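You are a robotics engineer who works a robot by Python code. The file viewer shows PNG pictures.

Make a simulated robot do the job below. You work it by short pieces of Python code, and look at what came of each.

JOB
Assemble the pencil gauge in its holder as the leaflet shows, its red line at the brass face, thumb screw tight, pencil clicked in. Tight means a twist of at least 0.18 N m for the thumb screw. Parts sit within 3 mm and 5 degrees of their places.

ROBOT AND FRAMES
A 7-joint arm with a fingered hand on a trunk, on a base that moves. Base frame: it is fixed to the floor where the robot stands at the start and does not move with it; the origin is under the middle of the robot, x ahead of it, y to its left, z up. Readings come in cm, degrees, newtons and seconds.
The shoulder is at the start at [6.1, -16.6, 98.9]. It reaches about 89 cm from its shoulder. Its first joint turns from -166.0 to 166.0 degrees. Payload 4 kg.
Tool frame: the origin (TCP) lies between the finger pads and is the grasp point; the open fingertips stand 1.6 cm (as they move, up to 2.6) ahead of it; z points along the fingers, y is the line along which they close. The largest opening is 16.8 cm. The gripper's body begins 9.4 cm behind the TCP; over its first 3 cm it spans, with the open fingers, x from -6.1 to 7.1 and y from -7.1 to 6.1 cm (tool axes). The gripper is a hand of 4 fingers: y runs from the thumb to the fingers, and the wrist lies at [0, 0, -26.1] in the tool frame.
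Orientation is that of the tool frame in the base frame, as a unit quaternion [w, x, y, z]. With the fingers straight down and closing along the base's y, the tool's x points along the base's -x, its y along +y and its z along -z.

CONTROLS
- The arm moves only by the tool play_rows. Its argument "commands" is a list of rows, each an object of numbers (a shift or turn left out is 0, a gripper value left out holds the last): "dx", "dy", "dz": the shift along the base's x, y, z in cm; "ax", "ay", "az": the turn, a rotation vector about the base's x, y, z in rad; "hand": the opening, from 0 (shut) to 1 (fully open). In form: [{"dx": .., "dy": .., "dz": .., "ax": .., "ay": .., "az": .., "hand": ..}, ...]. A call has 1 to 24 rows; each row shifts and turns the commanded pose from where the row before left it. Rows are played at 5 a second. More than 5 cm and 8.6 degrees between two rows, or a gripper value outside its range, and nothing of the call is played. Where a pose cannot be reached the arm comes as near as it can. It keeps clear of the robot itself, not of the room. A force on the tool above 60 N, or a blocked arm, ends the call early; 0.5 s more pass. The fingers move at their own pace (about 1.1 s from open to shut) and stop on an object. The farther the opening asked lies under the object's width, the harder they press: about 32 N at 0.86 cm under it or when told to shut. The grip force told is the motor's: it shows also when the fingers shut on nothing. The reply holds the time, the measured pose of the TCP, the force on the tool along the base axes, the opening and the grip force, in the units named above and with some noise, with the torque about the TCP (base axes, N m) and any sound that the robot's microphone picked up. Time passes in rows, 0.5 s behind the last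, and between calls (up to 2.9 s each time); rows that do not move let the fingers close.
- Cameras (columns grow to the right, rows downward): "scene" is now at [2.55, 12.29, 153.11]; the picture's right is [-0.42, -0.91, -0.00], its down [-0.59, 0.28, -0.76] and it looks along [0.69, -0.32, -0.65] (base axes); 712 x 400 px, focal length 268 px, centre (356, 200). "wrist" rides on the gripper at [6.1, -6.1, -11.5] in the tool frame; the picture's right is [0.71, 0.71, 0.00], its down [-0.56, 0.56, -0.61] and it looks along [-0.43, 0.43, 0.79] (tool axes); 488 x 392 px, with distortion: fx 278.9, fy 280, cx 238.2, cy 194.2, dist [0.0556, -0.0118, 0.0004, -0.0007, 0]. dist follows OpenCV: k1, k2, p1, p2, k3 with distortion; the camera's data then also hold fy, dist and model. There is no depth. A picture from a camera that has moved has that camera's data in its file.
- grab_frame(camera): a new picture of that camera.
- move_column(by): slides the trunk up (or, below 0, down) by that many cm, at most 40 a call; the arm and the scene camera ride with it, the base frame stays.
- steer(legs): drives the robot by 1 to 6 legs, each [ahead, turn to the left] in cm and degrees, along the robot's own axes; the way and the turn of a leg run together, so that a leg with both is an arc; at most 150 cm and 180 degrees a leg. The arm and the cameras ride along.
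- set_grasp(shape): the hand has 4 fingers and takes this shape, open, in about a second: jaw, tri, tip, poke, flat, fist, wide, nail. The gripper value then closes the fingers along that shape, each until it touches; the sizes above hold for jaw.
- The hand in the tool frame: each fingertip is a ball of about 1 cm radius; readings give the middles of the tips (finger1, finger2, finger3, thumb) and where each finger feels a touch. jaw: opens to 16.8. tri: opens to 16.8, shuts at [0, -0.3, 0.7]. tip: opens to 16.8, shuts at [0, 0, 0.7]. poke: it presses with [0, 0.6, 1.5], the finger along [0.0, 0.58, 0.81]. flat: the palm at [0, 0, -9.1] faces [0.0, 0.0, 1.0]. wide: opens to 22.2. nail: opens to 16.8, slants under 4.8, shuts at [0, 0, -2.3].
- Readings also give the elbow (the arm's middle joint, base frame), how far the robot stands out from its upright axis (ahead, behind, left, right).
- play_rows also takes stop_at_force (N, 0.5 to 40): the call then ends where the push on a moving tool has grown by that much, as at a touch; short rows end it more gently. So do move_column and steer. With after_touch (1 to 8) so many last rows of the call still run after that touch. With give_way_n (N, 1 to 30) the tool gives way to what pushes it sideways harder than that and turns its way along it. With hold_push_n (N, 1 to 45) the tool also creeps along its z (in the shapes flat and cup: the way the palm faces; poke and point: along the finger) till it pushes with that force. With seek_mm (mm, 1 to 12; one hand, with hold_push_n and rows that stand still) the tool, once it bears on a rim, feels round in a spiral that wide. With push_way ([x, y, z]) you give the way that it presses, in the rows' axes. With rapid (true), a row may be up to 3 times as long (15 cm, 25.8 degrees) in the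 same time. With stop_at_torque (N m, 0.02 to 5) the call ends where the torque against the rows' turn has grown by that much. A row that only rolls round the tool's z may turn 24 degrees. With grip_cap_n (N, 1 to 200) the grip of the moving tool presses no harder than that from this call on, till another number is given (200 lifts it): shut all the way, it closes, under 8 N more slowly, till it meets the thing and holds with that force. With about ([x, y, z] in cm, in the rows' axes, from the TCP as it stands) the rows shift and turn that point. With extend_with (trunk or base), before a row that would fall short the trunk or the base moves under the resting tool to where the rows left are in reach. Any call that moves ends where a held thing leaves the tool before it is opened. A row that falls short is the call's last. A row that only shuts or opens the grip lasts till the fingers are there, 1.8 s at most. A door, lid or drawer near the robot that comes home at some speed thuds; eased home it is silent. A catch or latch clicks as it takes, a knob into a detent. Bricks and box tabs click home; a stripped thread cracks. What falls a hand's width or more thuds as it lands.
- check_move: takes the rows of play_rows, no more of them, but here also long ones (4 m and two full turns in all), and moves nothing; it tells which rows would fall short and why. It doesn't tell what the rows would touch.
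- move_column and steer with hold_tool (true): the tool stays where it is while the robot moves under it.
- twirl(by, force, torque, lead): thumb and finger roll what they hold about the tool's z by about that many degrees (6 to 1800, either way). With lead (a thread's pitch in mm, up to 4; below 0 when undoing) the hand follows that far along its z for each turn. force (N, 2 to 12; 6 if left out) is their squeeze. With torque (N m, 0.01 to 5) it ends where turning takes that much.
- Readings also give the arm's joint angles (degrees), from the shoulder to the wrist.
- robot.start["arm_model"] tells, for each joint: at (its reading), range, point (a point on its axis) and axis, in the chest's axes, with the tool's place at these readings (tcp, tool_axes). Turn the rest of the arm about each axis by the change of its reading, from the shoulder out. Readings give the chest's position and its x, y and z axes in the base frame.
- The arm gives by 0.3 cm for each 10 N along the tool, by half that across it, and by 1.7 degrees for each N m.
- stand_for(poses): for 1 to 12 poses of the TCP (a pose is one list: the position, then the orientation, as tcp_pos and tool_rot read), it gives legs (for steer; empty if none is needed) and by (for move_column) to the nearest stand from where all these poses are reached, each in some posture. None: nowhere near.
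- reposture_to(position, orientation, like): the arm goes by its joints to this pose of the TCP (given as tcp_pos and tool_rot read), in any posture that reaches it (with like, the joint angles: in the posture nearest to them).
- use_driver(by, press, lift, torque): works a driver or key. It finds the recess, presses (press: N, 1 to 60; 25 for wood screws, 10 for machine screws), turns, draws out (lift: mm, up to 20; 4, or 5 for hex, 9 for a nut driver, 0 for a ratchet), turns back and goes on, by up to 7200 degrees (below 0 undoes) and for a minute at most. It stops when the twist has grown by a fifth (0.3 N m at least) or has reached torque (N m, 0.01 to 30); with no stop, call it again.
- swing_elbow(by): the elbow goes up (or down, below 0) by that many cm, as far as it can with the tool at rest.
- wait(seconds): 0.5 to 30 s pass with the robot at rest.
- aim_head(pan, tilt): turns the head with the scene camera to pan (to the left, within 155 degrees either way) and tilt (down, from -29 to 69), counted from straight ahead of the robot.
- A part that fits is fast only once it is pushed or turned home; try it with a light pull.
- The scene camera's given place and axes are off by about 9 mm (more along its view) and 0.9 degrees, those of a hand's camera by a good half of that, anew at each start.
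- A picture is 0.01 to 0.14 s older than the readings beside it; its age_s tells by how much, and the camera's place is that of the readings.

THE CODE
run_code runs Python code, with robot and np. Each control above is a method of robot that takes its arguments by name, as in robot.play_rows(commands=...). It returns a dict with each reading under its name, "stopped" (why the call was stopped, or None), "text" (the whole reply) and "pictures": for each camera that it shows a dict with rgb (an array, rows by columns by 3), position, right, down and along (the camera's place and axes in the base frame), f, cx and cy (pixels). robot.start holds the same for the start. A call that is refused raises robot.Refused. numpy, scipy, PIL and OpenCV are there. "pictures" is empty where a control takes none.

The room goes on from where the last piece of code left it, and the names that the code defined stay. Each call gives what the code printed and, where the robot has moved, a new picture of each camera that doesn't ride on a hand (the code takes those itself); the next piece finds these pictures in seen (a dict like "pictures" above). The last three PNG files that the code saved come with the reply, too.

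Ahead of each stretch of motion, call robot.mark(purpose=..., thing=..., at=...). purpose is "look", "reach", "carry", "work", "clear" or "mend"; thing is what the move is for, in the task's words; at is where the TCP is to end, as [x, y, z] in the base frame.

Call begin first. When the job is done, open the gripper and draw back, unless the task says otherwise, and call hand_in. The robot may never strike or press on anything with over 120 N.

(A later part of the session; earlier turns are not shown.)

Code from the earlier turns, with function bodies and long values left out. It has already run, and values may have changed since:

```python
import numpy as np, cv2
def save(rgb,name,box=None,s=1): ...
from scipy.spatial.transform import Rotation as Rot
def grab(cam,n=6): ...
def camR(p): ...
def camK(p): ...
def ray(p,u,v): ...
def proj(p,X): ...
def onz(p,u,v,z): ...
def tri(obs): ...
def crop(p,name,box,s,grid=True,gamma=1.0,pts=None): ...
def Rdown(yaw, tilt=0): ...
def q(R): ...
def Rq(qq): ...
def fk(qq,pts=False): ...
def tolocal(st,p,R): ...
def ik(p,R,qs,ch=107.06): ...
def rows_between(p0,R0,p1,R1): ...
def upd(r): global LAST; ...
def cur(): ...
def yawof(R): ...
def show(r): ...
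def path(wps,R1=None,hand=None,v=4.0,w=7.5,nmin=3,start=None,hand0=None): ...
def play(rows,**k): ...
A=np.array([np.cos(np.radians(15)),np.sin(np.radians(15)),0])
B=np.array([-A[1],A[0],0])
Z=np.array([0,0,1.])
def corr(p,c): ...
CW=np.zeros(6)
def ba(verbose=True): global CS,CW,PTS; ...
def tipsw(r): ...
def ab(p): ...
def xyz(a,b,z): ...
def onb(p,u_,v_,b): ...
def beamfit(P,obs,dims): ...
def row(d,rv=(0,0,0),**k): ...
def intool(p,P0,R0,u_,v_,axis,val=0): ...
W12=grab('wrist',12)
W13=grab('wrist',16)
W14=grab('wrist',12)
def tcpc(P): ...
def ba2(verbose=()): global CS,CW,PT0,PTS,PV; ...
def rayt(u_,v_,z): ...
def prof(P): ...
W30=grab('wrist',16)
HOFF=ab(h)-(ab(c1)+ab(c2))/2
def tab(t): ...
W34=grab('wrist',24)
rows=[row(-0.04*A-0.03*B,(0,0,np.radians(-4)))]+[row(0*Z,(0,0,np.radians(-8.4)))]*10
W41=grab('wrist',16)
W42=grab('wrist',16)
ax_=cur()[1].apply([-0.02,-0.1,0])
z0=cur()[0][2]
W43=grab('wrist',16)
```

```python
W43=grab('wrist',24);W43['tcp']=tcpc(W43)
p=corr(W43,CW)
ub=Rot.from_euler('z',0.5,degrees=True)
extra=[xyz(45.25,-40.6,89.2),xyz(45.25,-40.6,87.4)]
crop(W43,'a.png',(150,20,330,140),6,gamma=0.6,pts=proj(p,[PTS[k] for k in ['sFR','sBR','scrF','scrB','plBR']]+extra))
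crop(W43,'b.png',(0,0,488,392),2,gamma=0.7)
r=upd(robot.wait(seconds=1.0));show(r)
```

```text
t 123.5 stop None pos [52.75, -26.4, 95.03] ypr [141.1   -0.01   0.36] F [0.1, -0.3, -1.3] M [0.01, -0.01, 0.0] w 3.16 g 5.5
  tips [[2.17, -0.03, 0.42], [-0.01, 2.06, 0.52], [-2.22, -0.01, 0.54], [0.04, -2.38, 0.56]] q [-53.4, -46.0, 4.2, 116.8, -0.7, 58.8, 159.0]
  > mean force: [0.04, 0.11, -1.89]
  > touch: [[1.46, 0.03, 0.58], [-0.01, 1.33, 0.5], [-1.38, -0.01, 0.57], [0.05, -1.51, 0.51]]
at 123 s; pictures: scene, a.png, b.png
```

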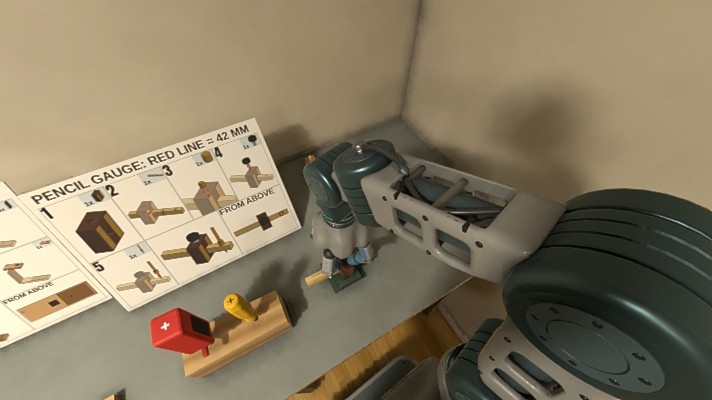

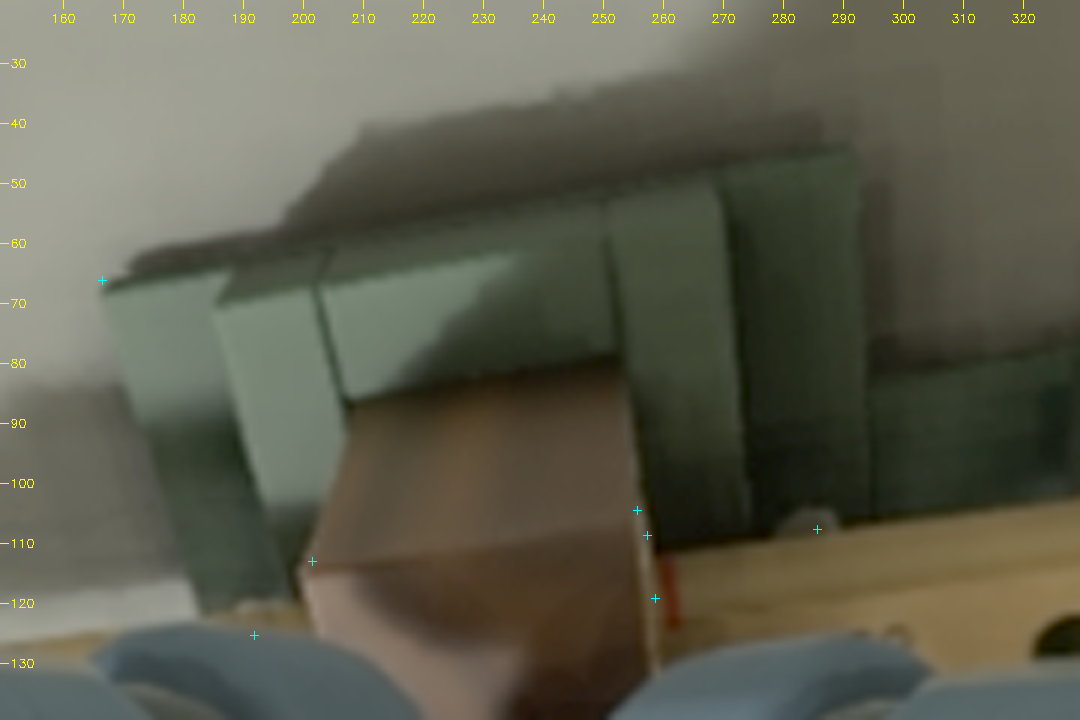

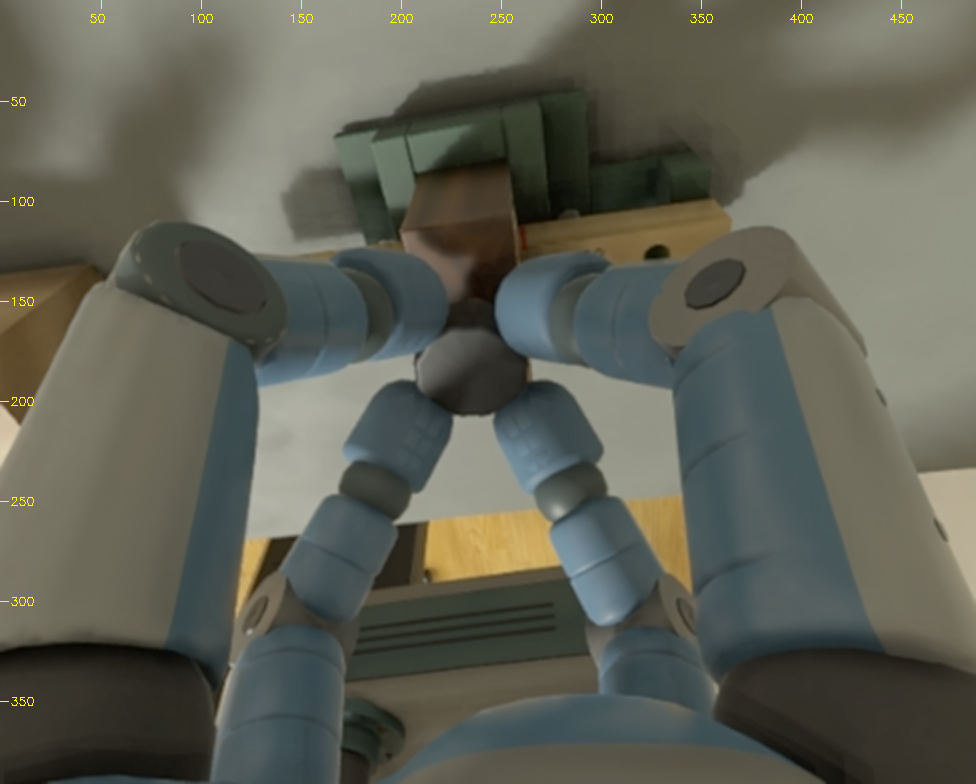

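```python
crop(W30,'a.png',(130,65,290,135),7,gamma=0.7)
crop(W34,'b.png',(130,25,300,105),7,gamma=0.7)
crop(W43,'c.png',(240,85,375,140),8,gamma=0.6)
print(ab(corr(W30,CW)['position']),ab(corr(W34,CW)['position']),ab(corr(W43,CW)['position']))
```

```text
[ 36.92 -40.01 108.7 ] [ 39.14 -40.67 109.69] [ 52.42 -40.56 106.26]
at 123 s; pictures: a.png, b.png, c.png
```

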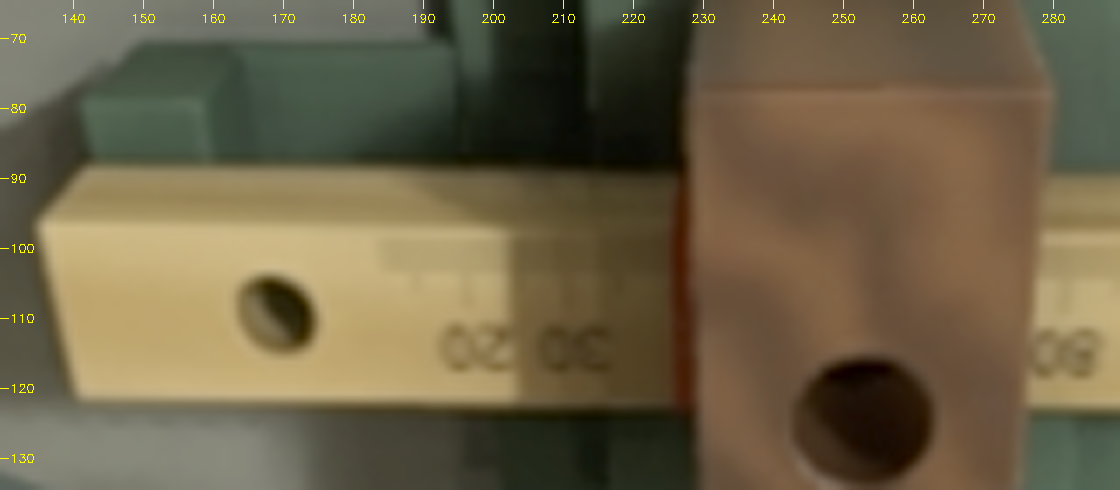

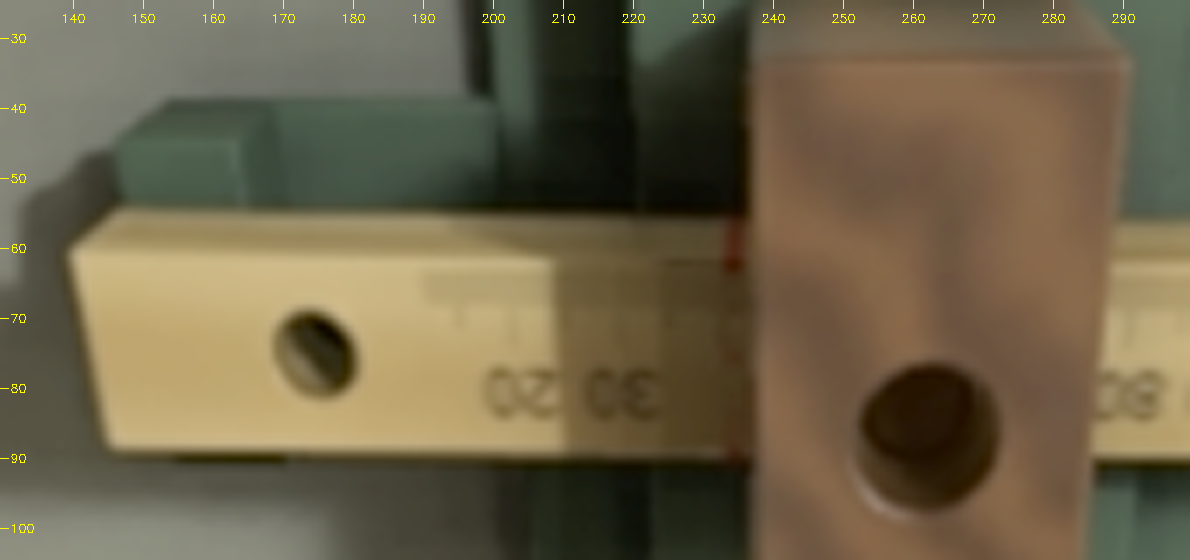

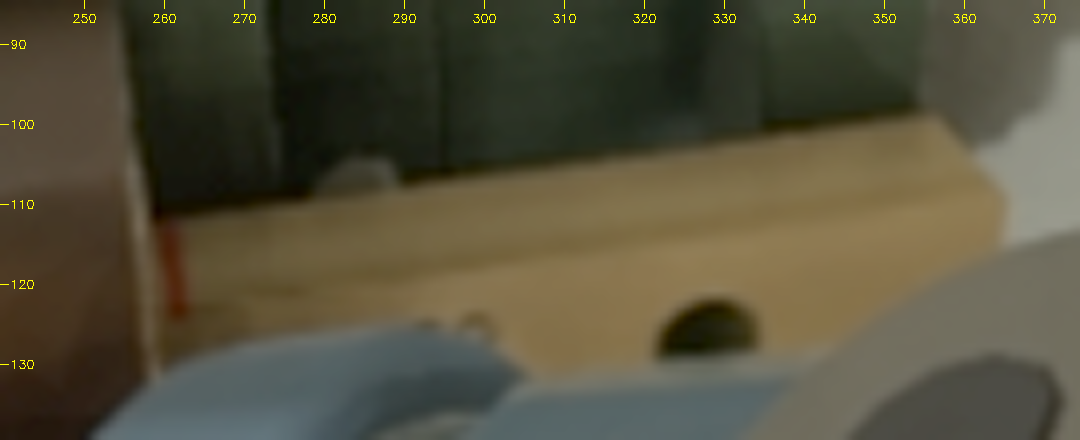

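```python
for n,P,h_,e_ in [('W12',W12,(237.9,192.2),(239,297.6)),('W13',W13,(237.9,192.0),(239,285.3)),('W14',W14,(239.4,162.6),(240,235.6))]:
    p=corr(P,CW)
    print(n,[round(ab(onz(p,*e_,91.76))[1]-ab(onz(p,*h_,z))[1],2) for z in (89.1,89.2,89.3)],ab(onz(p,*e_,91.76)),ab(onz(p,*h_,89.2)))
for n,P,h_,e_ in [('W30',W30,(169,109.4),(228.5,110)),('W34',W34,(174.6,75.2),(237,75))]:
    p=corr(P,CW);print(n,ab(onz(p,*h_,89.2)),ab(onz(p,*e_,91.76)))
```

```text
W12 [np.float64(5.49), np.float64(5.57), np.float64(5.64)] [ 44.43 -40.51  91.76] [ 44.4  -46.08  89.2 ]
W13 [np.float64(4.29), np.float64(4.37), np.float64(4.45)] [ 44.2  -40.46  91.76] [ 44.2  -44.83  89.2 ]
W14 [np.float64(4.21), np.float64(4.28), np.float64(4.34)] [ 44.31 -40.57  91.76] [ 44.29 -44.84  89.2 ]
W30 [ 44.31 -44.91  89.2 ] [ 43.35 -40.6   91.76]
W34 [ 44.48 -45.02  89.2 ] [ 43.77 -40.7   91.76]
at 123 s; pictures: none, as the robot has not moved
```

```python
robot.mark(purpose='work',thing='thumb screw',at=list(xyz(44.31,-39.1,94.5)))
r=play([row(-0.15*Z),row(-0.15*Z),row(0*Z,hand=0.36)])
p0,R0=cur();d=xyz(44.32,-39.08,94.5)-p0;print(ab(d))
ang=(-30+360)-yawof(R0)[0]-0;ang=ang if ang<360 else ang-360;print(ang)
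n=9
rows=[row(0*Z,(0,0,np.radians(ang/n)),hand=0.36+0.64*(i+1)/n) for i in range(n)]
r=play(rows)
r=upd(robot.set_grasp(shape='tip'));show(r)
W44=grab('wrist',16);W44['tcp']=tcpc(W44);print(ab(W44['tcp'][0]),ab(cur()[0]))
crop(W44,'b.png',(170,90,310,230),7,gamma=0.55)
```

```text
t 125.2 stop None pos [52.72, -26.45, 94.78] ypr [141.1   -0.01   0.36] F [-0.5, 0.1, 0.5] M [0.03, 0.01, 0.02] w 5.96 g 0.0
  tips [[4.04, -0.02, 0.6], [0.02, 3.93, 0.67], [-3.88, 0.02, 0.56], [-0.02, -3.91, 0.71]] q [-53.4, -46.0, 4.4, 117.1, -0.7, 58.4, 159.1]
  > joints allow a turn about the tool's z of: [20.0, -330.0]
[ 0.24  0.11 -0.28]
188.89911724373115
t 127.7 stop None pos [52.77, -26.48, 94.77] ypr [-29.8   -0.19  -0.17] F [-0.6, -0.6, 0.2] M [0.02, -0.02, -0.02] w 16.68 g 0.1
  tips [[9.51, 0.07, 0.64], [0.05, 9.35, 0.59], [-9.3, 0.01, 0.65], [0.0, -9.27, 0.6]] q [-39.1, -64.9, 11.3, 108.3, 0.6, 60.4, -26.6]
  > joints allow a turn about the tool's z of: [200.0, -140.0]
t 128.6 stop None pos [52.72, -26.45, 94.77] ypr [-30.02  -0.05  -0.25] F [0.3, -0.4, 0.1] M [0.01, -0.01, -0.01] w 16.64 g 0.1
  tips [[11.98, -0.02, -0.91], [0.05, 9.35, 0.59], [-12.13, 0.01, -1.05], [0.0, -9.27, 0.6]] q [-39.1, -64.9, 11.3, 108.4, 0.5, 60.3, -26.3]
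[ 44.09 -39.18  94.76] [ 44.08 -39.19  94.77]
at 129 s; pictures: scene, b.png
```

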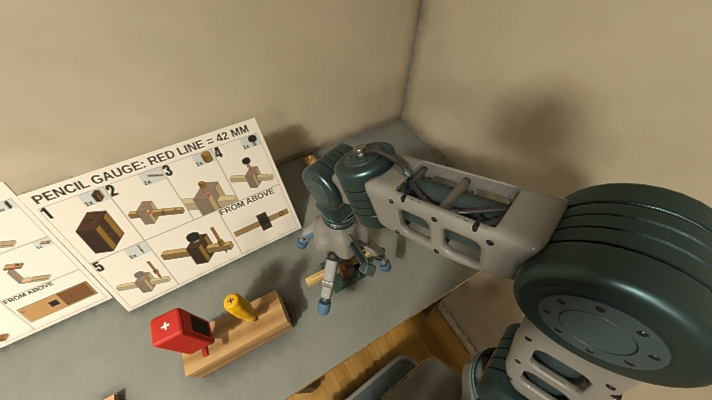

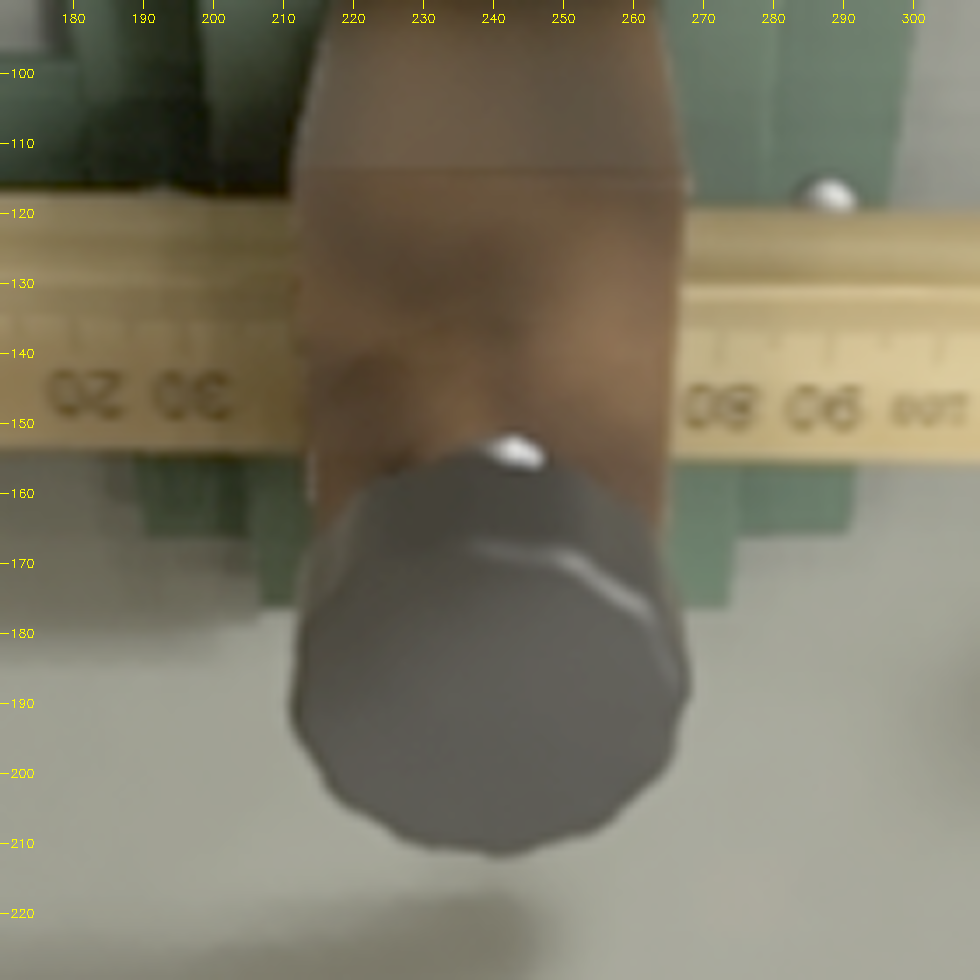

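```python
Rc=W44['tcp'][1]
kn=(tab(rayt(239.8,211.8,0.16))+tab(rayt(239.8,167.3,0.16)))/2;c1=tab(rayt(211.3,114.3,3.0));c2=tab(rayt(268.2,114.6,3.0));print(kn,(c1+c2)/2+HOFF)
d=kn[0]*A+kn[1]*B-0.3*Z
r=play([row(d*.4,hand=0.75),row(d*.4,hand=0.5),row(d*.2,hand=0.3),row(0*d,hand=0.24),row(0*d)],grip_cap_n=200)
W45=grab('wrist',12);W45['tcp']=tcpc(W45);print(ab(W45['tcp'][0]),ab(cur()[0]))
crop(W45,'a.png',(170,100,310,240),6,gamma=0.55)
```

```text
[ 0.17  0.15 -0.16] [ 0.15  0.17 -3.  ]
t 131.6 stop None pos [52.86, -26.27, 94.45] ypr [-30.02  -0.05  -0.25] F [-0.2, -0.8, -0.3] M [-0.01, -0.02, 0.02] w 4.05 g 0.0
  tips [[12.39, -0.02, -1.23], [-0.02, 2.99, 0.78], [-12.38, 0.09, -1.23], [-0.02, -3.03, 0.71]] q [-39.3, -64.7, 11.8, 108.2, 0.5, 60.0, -26.3]
  > mean force: [0.04, -0.19, -0.06]
  > joints allow a turn about the tool's z of: [200.0, -140.0]
[ 44.23 -39.04  94.45] [ 44.26 -39.06  94.45]
at 132 s; pictures: scene, a.png
```

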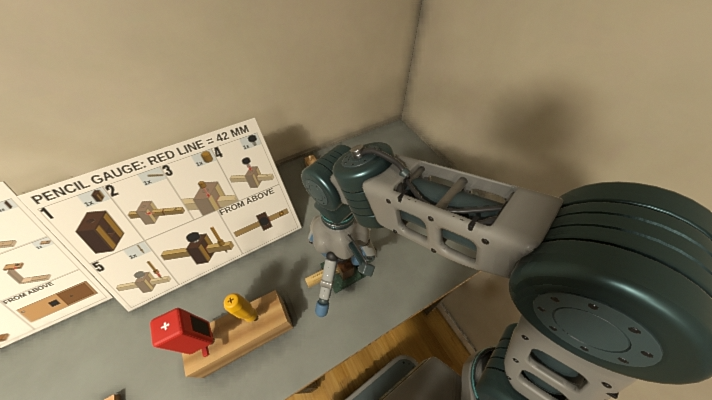

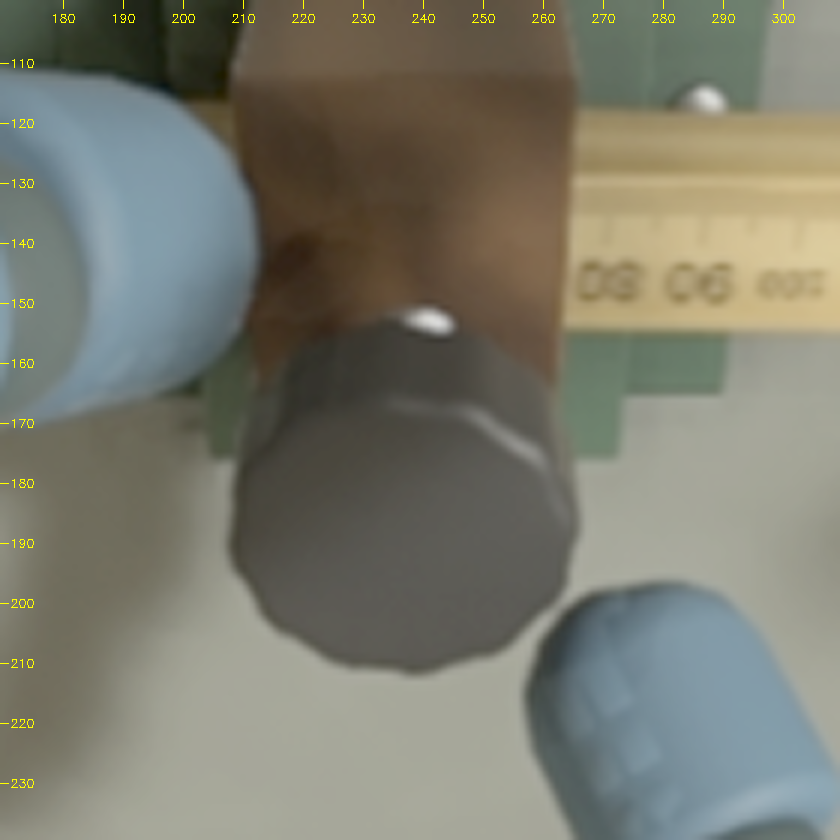

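```python
robot.mark(purpose='work',thing='thumb screw',at=list(cur()[0]-0.6*Z))
r=upd(robot.twirl(by=720,force=6,torque=0.24,lead=1.5));show(r)
W46=grab('wrist',12);W46['tcp']=tcpc(W46);print(ab(W46['tcp'][0]),ab(cur()[0]))
crop(W46,'a.png',(170,100,310,240),6,gamma=0.55)
```

```text
t 171.1 stop None pos [52.83, -26.33, 94.27] ypr [149.87   0.36  -0.02] F [0.2, 0.3, 0.2] M [0.0, -0.04, -0.01] w 3.46 g 0.0
  tips [[12.32, 0.0, -1.18], [0.04, 2.57, 0.71], [-12.31, -0.02, -1.21], [-0.04, -2.73, 0.6]] q [-59.2, -38.3, 3.3, 119.7, -0.1, 57.3, 148.0]
  > mean force: [-0.23, 0.11, -0.62]
  > fingers rolled: 720.0
  > strokes: 5
[ 44.31 -39.18  94.31] [ 44.22 -39.11  94.27]
at 171 s; pictures: scene, a.png
```

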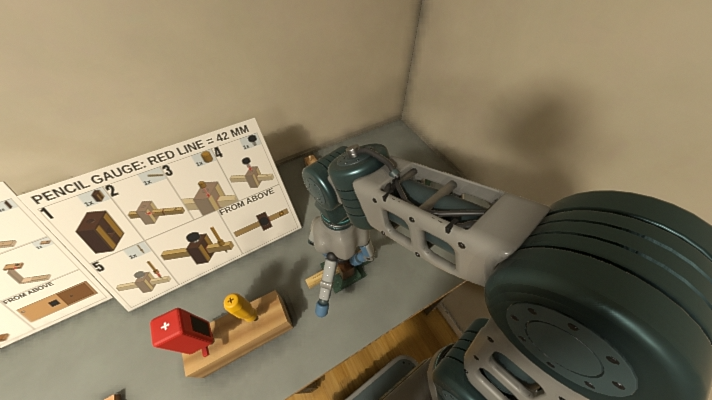

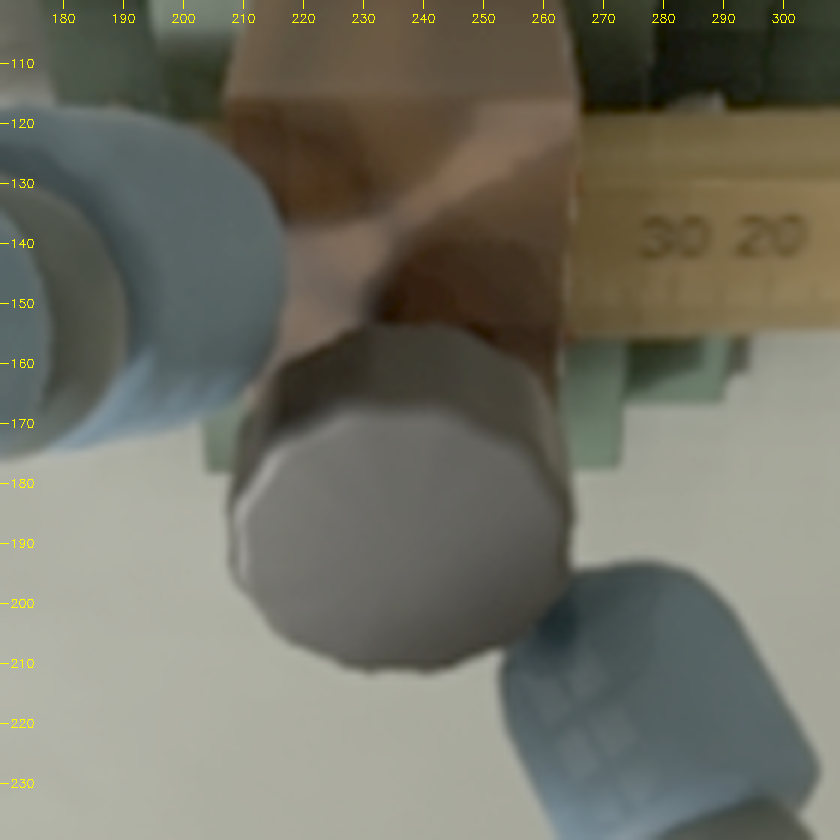

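```python
def knobz(P,zt,edge,far,near):
    # returns knob-top height above the stock's top
    e=rayt(*edge,zt);fw=np.array([-1,1,0])/2**.5
    c=e@fw+2.85
    zs=np.linspace(-1.5,1.5,301);v=[((rayt(*far,z)+rayt(*near,z))/2)@fw for z in zs]
    return zt-np.interp(c,v,zs),c
print(knobz(W44,94.765-91.76,(239.8,114.4),(239.8,211.8),(239.8,167.3)))
print(knobz(W45,94.45-91.76,(236.7,112.2),(236.7,211.5),(236.7,166.3)))
print(knobz(W46,94.29-91.76,(236.3,115.8),(236.3,211.5),(236.3,167.5)))
```

```text
(np.float64(2.8721418706836364), np.float64(0.14733461580950324))
(np.float64(2.827773142488803), np.float64(-0.09255571455541345))
(np.float64(2.5452265301875836), np.float64(0.03188310637730707))
at 171 s; pictures: none, as the robot has not moved
```

```python
r=upd(robot.twirl(by=1500,force=8,torque=0.25,lead=1.5));show(r)
W47=grab('wrist',12);W47['tcp']=tcpc(W47);print(ab(W47['tcp'][0]),ab(cur()[0]))
crop(W47,'a.png',(150,80,330,250),5,gamma=0.55)
```

```text
t 246.9 stop None pos [52.07, -27.15, 93.8] ypr [-111.84    1.49   -1.28] F [0.8, 0.1, -0.9] M [0.02, 0.01, -0.02] w 3.63 g 0.0
  tips [[12.43, 0.01, -1.15], [0.01, 2.72, 0.7], [-12.41, 0.06, -1.16], [0.0, -2.8, 0.7]] q [-51.8, -48.4, 6.1, 117.3, 0.5, 58.6, 51.7]
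  > mean force: [-0.92, -2.08, 0.45]
  > fingers rolled: 799.0
  > strokes: 8
[ 43.26 -39.71  93.72] [ 43.27 -39.7   93.8 ]
at 247 s; pictures: scene, a.png
```

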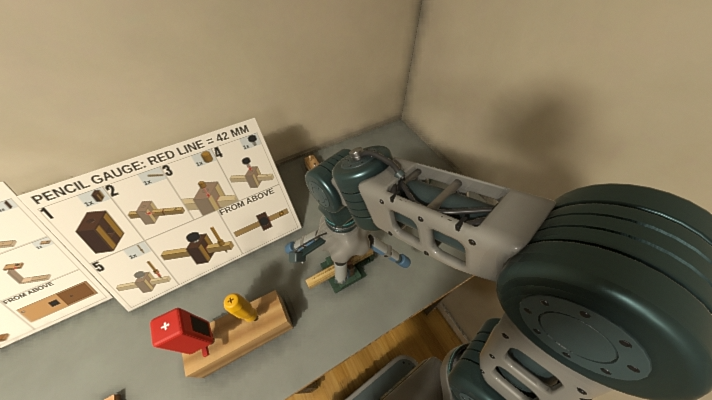

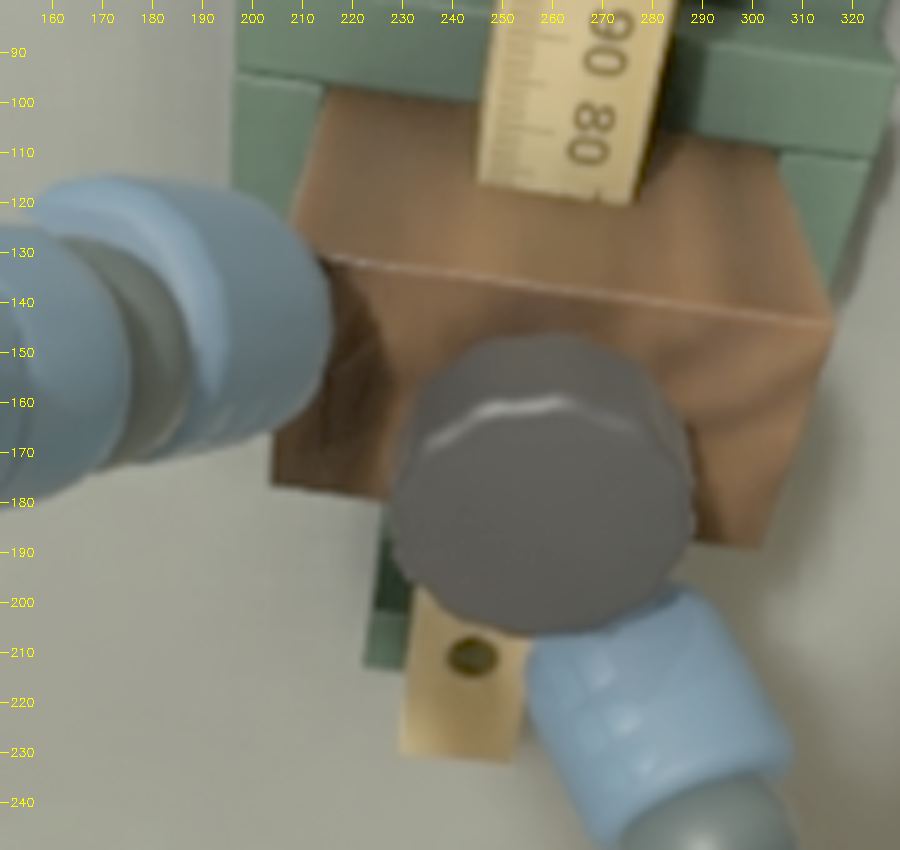

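```python
print(r['text']);print([k for k in r])
p=corr(W47,CW)
crop(W47,'a.png',(0,0,488,392),2,gamma=0.7,pts=proj(p,[PTS[k] for k in ['sFR','sBR','sFL','sBL']]+[xyz(44.32,-39.07,93.95),xyz(44.4,-44.92,89.2)]))
for z in (93.8,93.9,94.0,94.1): print(z,ab((onz(p,259.5,160,z)+onz(p,256.7,206.6,z))/2),np.linalg.norm(onz(p,227.3,180,z)-onz(p,288.8,184,z)))
print([ab(onz(p,*a,91.76)) for a in [(316.5,144.3),(302,189),(203.7,176.7)]],ab(onz(p,244,211,89.2)))
```

```text
clock: 246.9
tcp_pos: [52.07, -27.15, 93.8]
tool_rot: [0.002, 0.828, 0.56, -0.017]
force: [0.8, 0.1, -0.9]
mean force: [-0.92, -2.08, 0.45]
moment: [0.02, 0.01, -0.02]
gripper_width: 3.63
grip_force: 0.0
shape: tip
fingertips: [[12.43, 0.01, -1.15], [0.01, 2.72, 0.7], [-12.41, 0.06, -1.16], [0.0, -2.8, 0.7]]
joint angles: [-51.8, -48.4, 6.1, 117.3, 0.5, 58.6, 51.7]
elbow: [30.45, -39.66, 132.57]
trunk travel left (down, up): [-55.3, 3.7]
robot x, y, heading: [6.92, -32.27, -69.7]
stands out: [26.3, 26.3, 53.9, 26.7]
chest position: [7.05, -32.05, 106.93]
chest axes: [[0.3448, -0.9387, 0.0], [0.9387, 0.3448, -0.0002], [0.0002, 0.0001, 1.0]]
head pan, tilt: [55.0, 54.9]
fingers rolled: 799.0
strokes: 8
['stopped', 'text', 'clock', 'tcp_pos', 'tool_rot', 'force', 'mean force', 'moment', 'gripper_width', 'grip_force', 'shape', 'fingertips', 'joint angles', 'elbow', 'trunk travel left (down, up)', 'robot x, y, heading', 'stands out', 'chest position', 'chest axes', 'head pan, tilt', 'fingers rolled', 'strokes', 'pictures']
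93.8 [ 44.23 -39.15  93.8 ] 2.986173135298264
93.9 [ 44.22 -39.08  93.9 ] 2.9591421957746933
94.0 [ 44.2  -39.01  94.  ] 2.932111256251129
94.1 [ 44.19 -38.94  94.1 ] 2.9050803167275596
[array([ 47.02, -37.58,  91.76]), array([ 47.1 , -40.48,  91.76]), array([ 41.38, -40.57,  91.76])] [ 44.34 -44.98  89.2 ]
at 247 s; pictures: a.png
```

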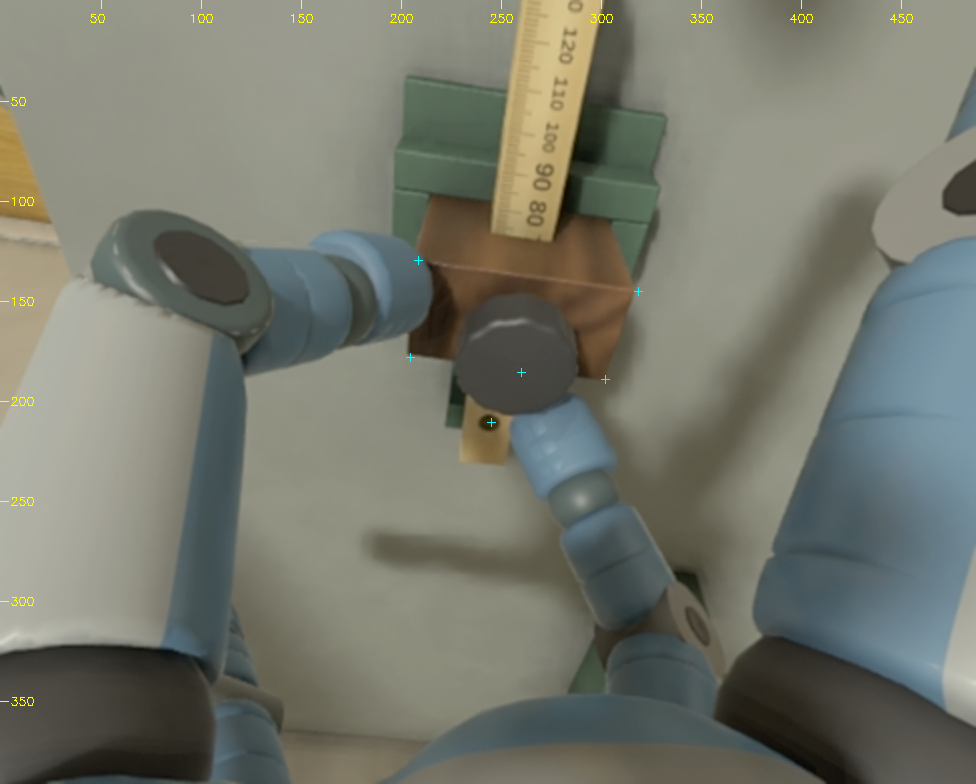

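```python
robot.mark(purpose='work',thing='thumb screw',at=list(xyz(44.27,-39.06,93.9)))
p0,R0=cur();d=xyz(44.27,-39.06,94.0)-p0
yw=yawof(R0)[0];rv=(Rdown(yw)*R0.inv()).as_rotvec()
ang=60-yw;n=8
rows=[row(d*.5,rv*.5,hand=0.34),row(d*.5,rv*.5,hand=0.45)]+[row(0*Z,(0,0,np.radians(ang/n)),hand=0.45+0.55*(i+1)/n) for i in range(n)]
r=play(rows)
r=upd(robot.set_grasp(shape='jaw'));show(r)
W48=grab('wrist',16);W48['tcp']=tcpc(W48);print(ab(W48['tcp'][0]),ab(cur()[0]))
crop(W48,'a.png',(160,70,320,240),6,gamma=0.55)
```

```text
t 249.4 stop None pos [52.94, -26.38, 93.96] ypr [60.16  0.26 -0.02] F [0.8, 0.0, -0.3] M [0.0, 0.0, 0.01] w 16.73 g 0.1
  tips [[12.42, 0.03, -1.34], [-0.03, 9.41, 0.76], [-12.38, 0.0, -1.33], [-0.05, -9.35, 0.58]] q [-38.3, -65.4, 12.9, 108.0, -0.4, 59.2, -116.0]
  > joints allow a turn about the tool's z of: [300.0, -50.0]
t 250.3 stop None pos [52.95, -26.4, 93.95] ypr [59.75  0.26 -0.01] F [0.0, -0.4, 0.4] M [0.0, 0.02, -0.01] w 16.72 g 0.1
  tips [[9.42, -0.03, 0.61], [-0.03, 9.41, 0.76], [-9.44, -0.01, 0.68], [-0.05, -9.35, 0.58]] q [-38.3, -65.4, 12.9, 108.1, -0.3, 59.2, -115.7]
[ 44.18 -39.22  93.96] [ 44.31 -39.2   93.95]
at 250 s; pictures: scene, a.png
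```

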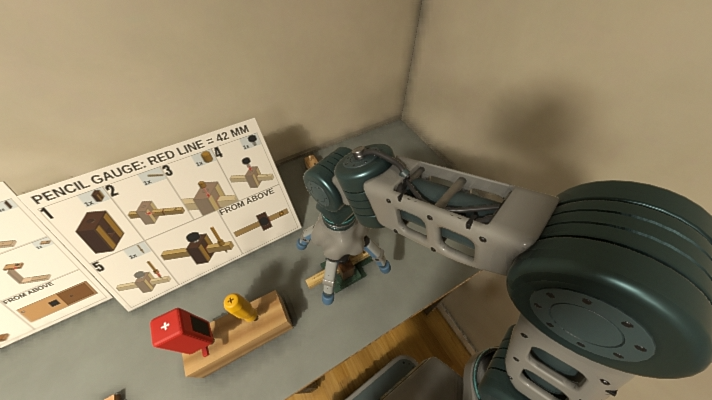

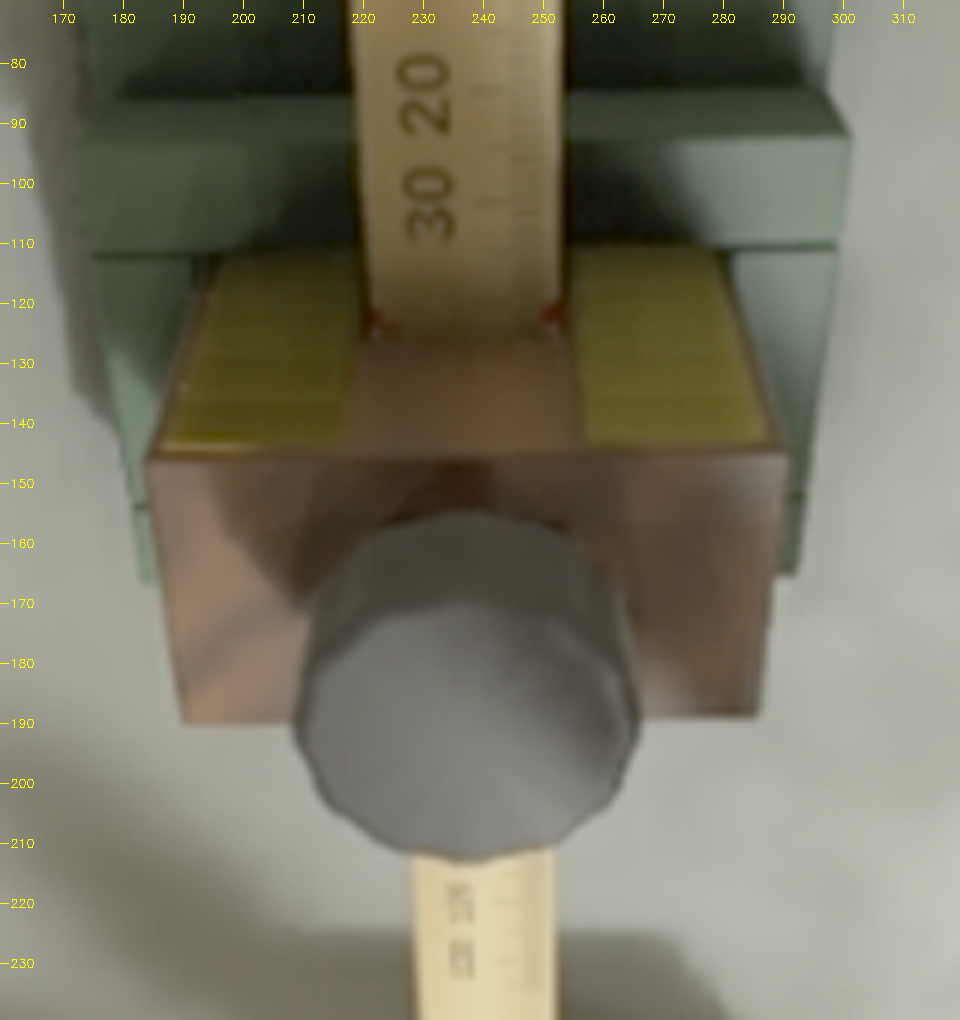

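```python
Rc=W48['tcp'][1];zt_=93.955-91.76
cs=[rayt(*a,zt_) for a in [(183.5,146.3),(291,144.7),(286,188.8),(189.8,190.2)]];c=np.mean(cs,0);print('stock centre',tab(c))
for z in (-0.1,0,0.1):print(z,tab((rayt(237,213.3,z)+rayt(237,169.3,z))/2))
d=Rc.apply(c);d[2]=-0.08
r=play([row(d*.5,hand=0.7),row(d*.5,hand=0.45),row(0*d,hand=0.25),row(0*d,hand=0),row(0*d)],grip_cap_n=18)
W49=grab('wrist',12);W49['tcp']=tcpc(W49);print(ab(W49['tcp'][0]),ab(cur()[0]))
crop(W49,'a.png',(170,100,310,240),6,gamma=0.55)
```

```text
stock centre [-0.03  0.14 -2.19]
-0.1 [-0.01  0.08  0.1 ]
0 [-0.01  0.16  0.  ]
0.1 [-0.    0.23 -0.1 ]
t 254.2 stop None pos [52.71, -26.19, 94.03] ypr [59.75  0.21  0.14] F [-0.5, -0.6, 0.2] M [-0.01, -0.02, -0.02] w 3.72 g 18.0
  tips [[2.03, 0.03, 0.45], [-0.03, 1.97, 0.3], [-2.1, -0.04, 0.42], [0.0, -2.28, 0.35]] q [-38.4, -65.6, 12.8, 108.2, -0.3, 59.1, -115.4]
  > mean force: [-0.02, -0.25, 0.28]
  > touch: [[1.46, -0.02, 0.41], [0.1, 1.33, 0.48], [-1.45, -0.07, 0.38], [-0.02, -1.57, 0.47]]
  > joints allow a turn about the tool's z of: [300.0, -50.0]
[ 44.14 -38.95  93.93] [ 44.14 -38.94  94.03]
at 254 s; pictures: scene, a.png
```

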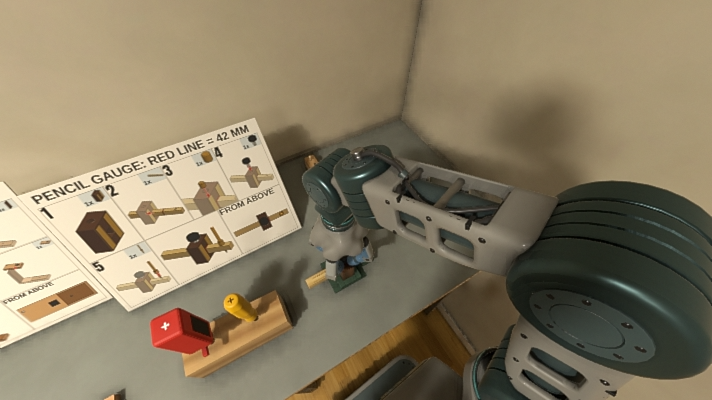

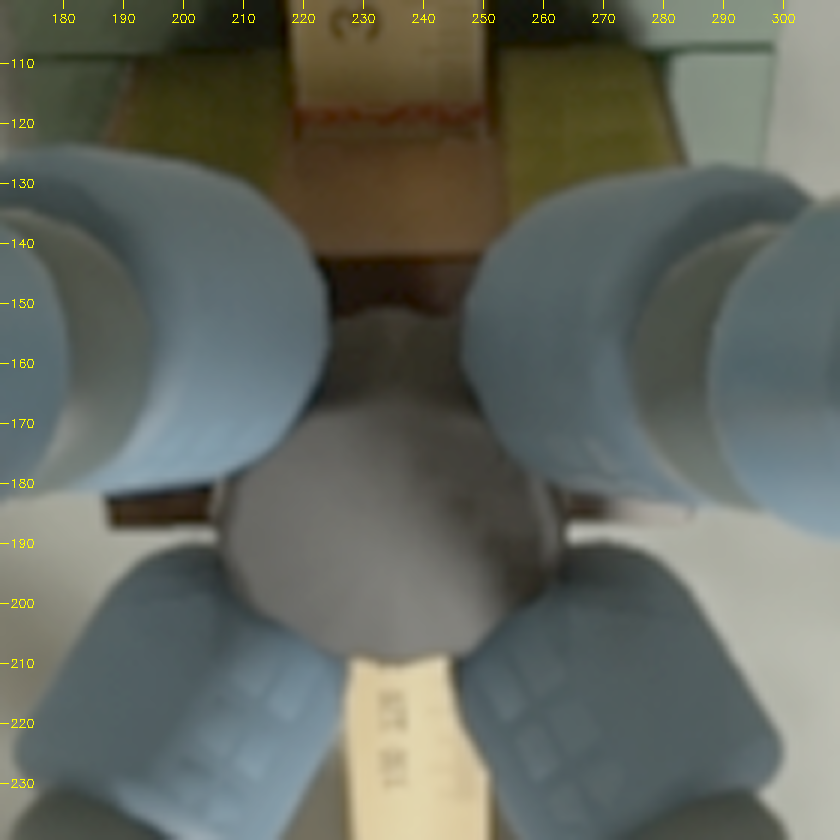

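```python
def turn(n,step,tq):
    ax_=cur()[1].apply([-0.02,-0.13,0])
    return play([row(-0.15*step/360*Z,(0,0,np.radians(-step)))]*n,about=[float(ax_[0]),float(ax_[1]),0.0],stop_at_torque=tq)
r=turn(24,7.5,0.18)
W50=grab('wrist',12);W50['tcp']=tcpc(W50);print(ab(W50['tcp'][0]),ab(cur()[0]))
crop(W50,'a.png',(170,100,310,240),6,gamma=0.55)
```

```text
t 255.2 stop stopped in row 3: the torque grew by the amount asked; the commanded pose is now the measured one pos [52.74, -26.19, 94.03] ypr [49.44  0.26  0.01] F [0.0, -0.6, 0.2] M [-0.06, 0.04, -0.05] w 3.71 g 17.9
  tips [[2.03, 0.03, 0.45], [-0.03, 1.97, 0.3], [-2.1, -0.04, 0.42], [0.0, -2.28, 0.35]] q [-39.1, -64.8, 12.6, 108.5, -0.3, 59.0, -105.2]
  > touch: [[1.48, -0.04, 0.38], [0.1, 1.33, 0.37], [-1.42, -0.09, 0.44], [-0.02, -1.61, 0.45]]
  > joints allow a turn about the tool's z of: [290.0, -60.0]
  > stopped in row 3: the torque grew by the amount asked; the commanded pose is now the measured one
[ 44.19 -39.    93.85] [ 44.16 -38.95  94.03]
at 255 s; pictures: scene, a.png
```

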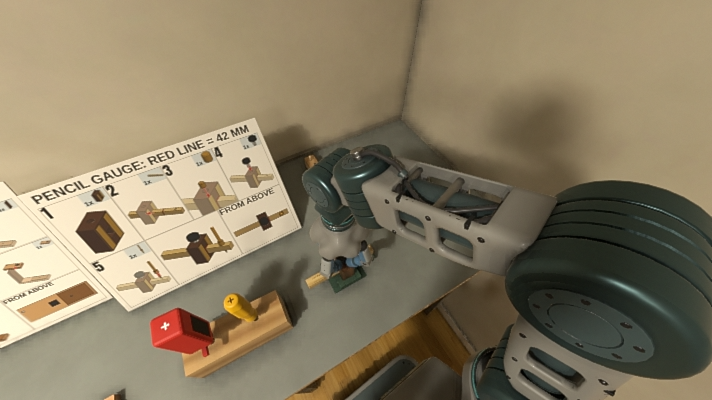

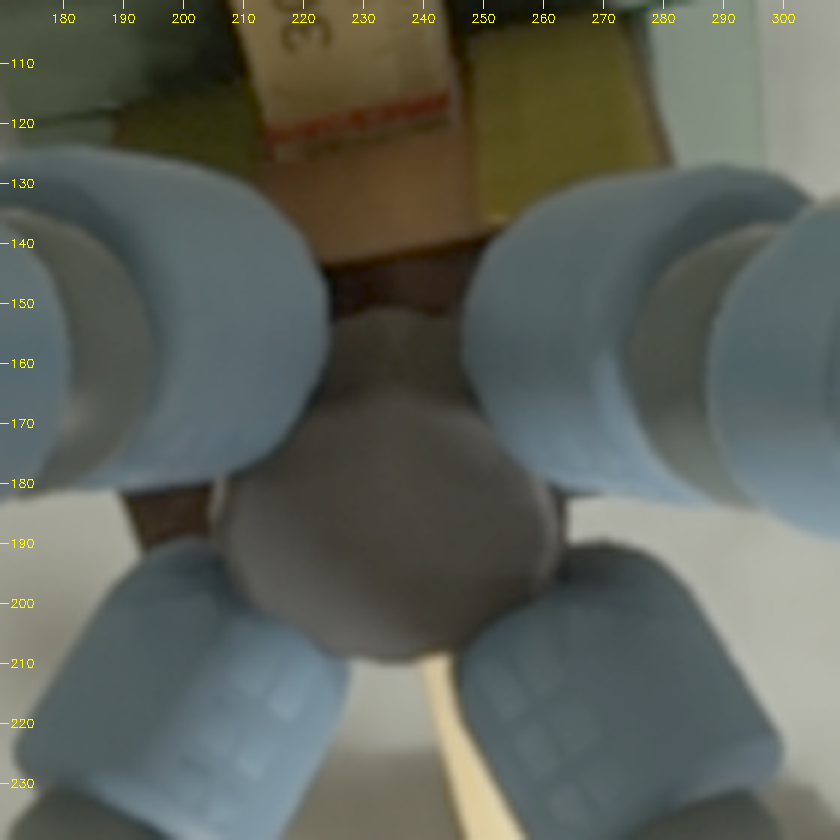

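```python
ax_=cur()[1].apply([-0.02,-0.13,0])
r=play([row(0*Z,(0,0,np.radians(-1.5)))]*4+[row(0*Z)]*2,about=[float(ax_[0]),float(ax_[1]),0.0],stop_at_torque=0.38)
```

```text
t 257.0 stop None pos [52.75, -26.18, 94.04] ypr [44.05  0.3   0.13] F [-1.9, 0.3, 0.1] M [0.01, 0.01, 0.2] w 3.71 g 17.7
  tips [[2.03, 0.03, 0.45], [-0.03, 1.97, 0.3], [-2.1, -0.04, 0.42], [0.0, -2.28, 0.35]] q [-39.5, -64.3, 12.5, 108.6, -0.3, 59.1, -99.7]
  > mean force: [-2.38, 0.11, 0.66]
  > touch: [[1.48, -0.12, 0.38], [0.17, 1.29, 0.38], [-1.36, -0.01, 0.43], [-0.17, -1.6, 0.39]]
  > joints allow a turn about the tool's z of: [280.0, -70.0]
at 257 s; pictures: scene
```

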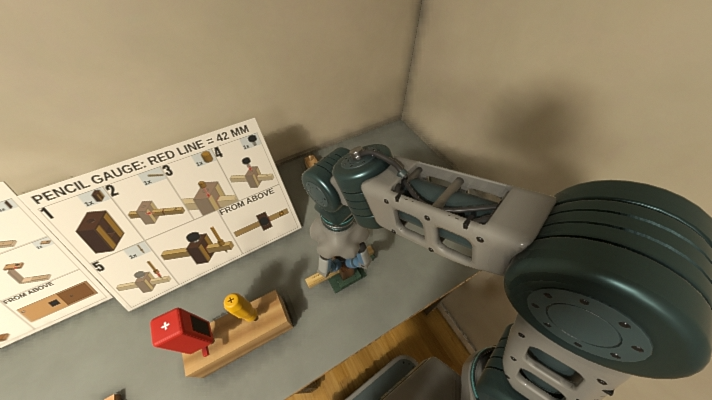

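```python
W51=grab('wrist',12)
ax_=cur()[1].apply([-0.02,-0.13,0])
r=play([row(0*Z,(0,0,np.radians(-1.5)))]*5+[row(0*Z)]*2,about=[float(ax_[0]),float(ax_[1]),0.0],stop_at_torque=0.13)
W52=grab('wrist',12)
im=np.hstack([W51['rgb'][100:230,180:300],W52['rgb'][100:230,180:300]]);crop(im,'a.png',(0,0,240,130),5,gamma=0.55,grid=False)
```

```text
t 258.4 stop stopped in row 4: the torque grew by the amount asked; the commanded pose is now the measured one pos [52.76, -26.16, 94.04] ypr [39.77  0.51  0.06] F [-0.3, -0.9, 0.5] M [-0.02, 0.02, 0.26] w 3.72 g 18.0
  tips [[2.03, 0.03, 0.45], [-0.03, 1.97, 0.3], [-2.1, -0.04, 0.42], [-0.01, -2.21, 0.4]] q [-39.8, -63.9, 12.4, 108.7, -0.4, 59.2, -95.5]
  > touch: [[1.49, -0.02, 0.45], [-0.02, 1.44, 0.4], [-1.34, 0.01, 0.44], [-0.03, -1.55, 0.36]]
  > joints allow a turn about the tool's z of: [280.0, -80.0]
  > stopped in row 4: the torque grew by the amount asked; the commanded pose is now the measured one
at 258 s; pictures: scene, a.png
```

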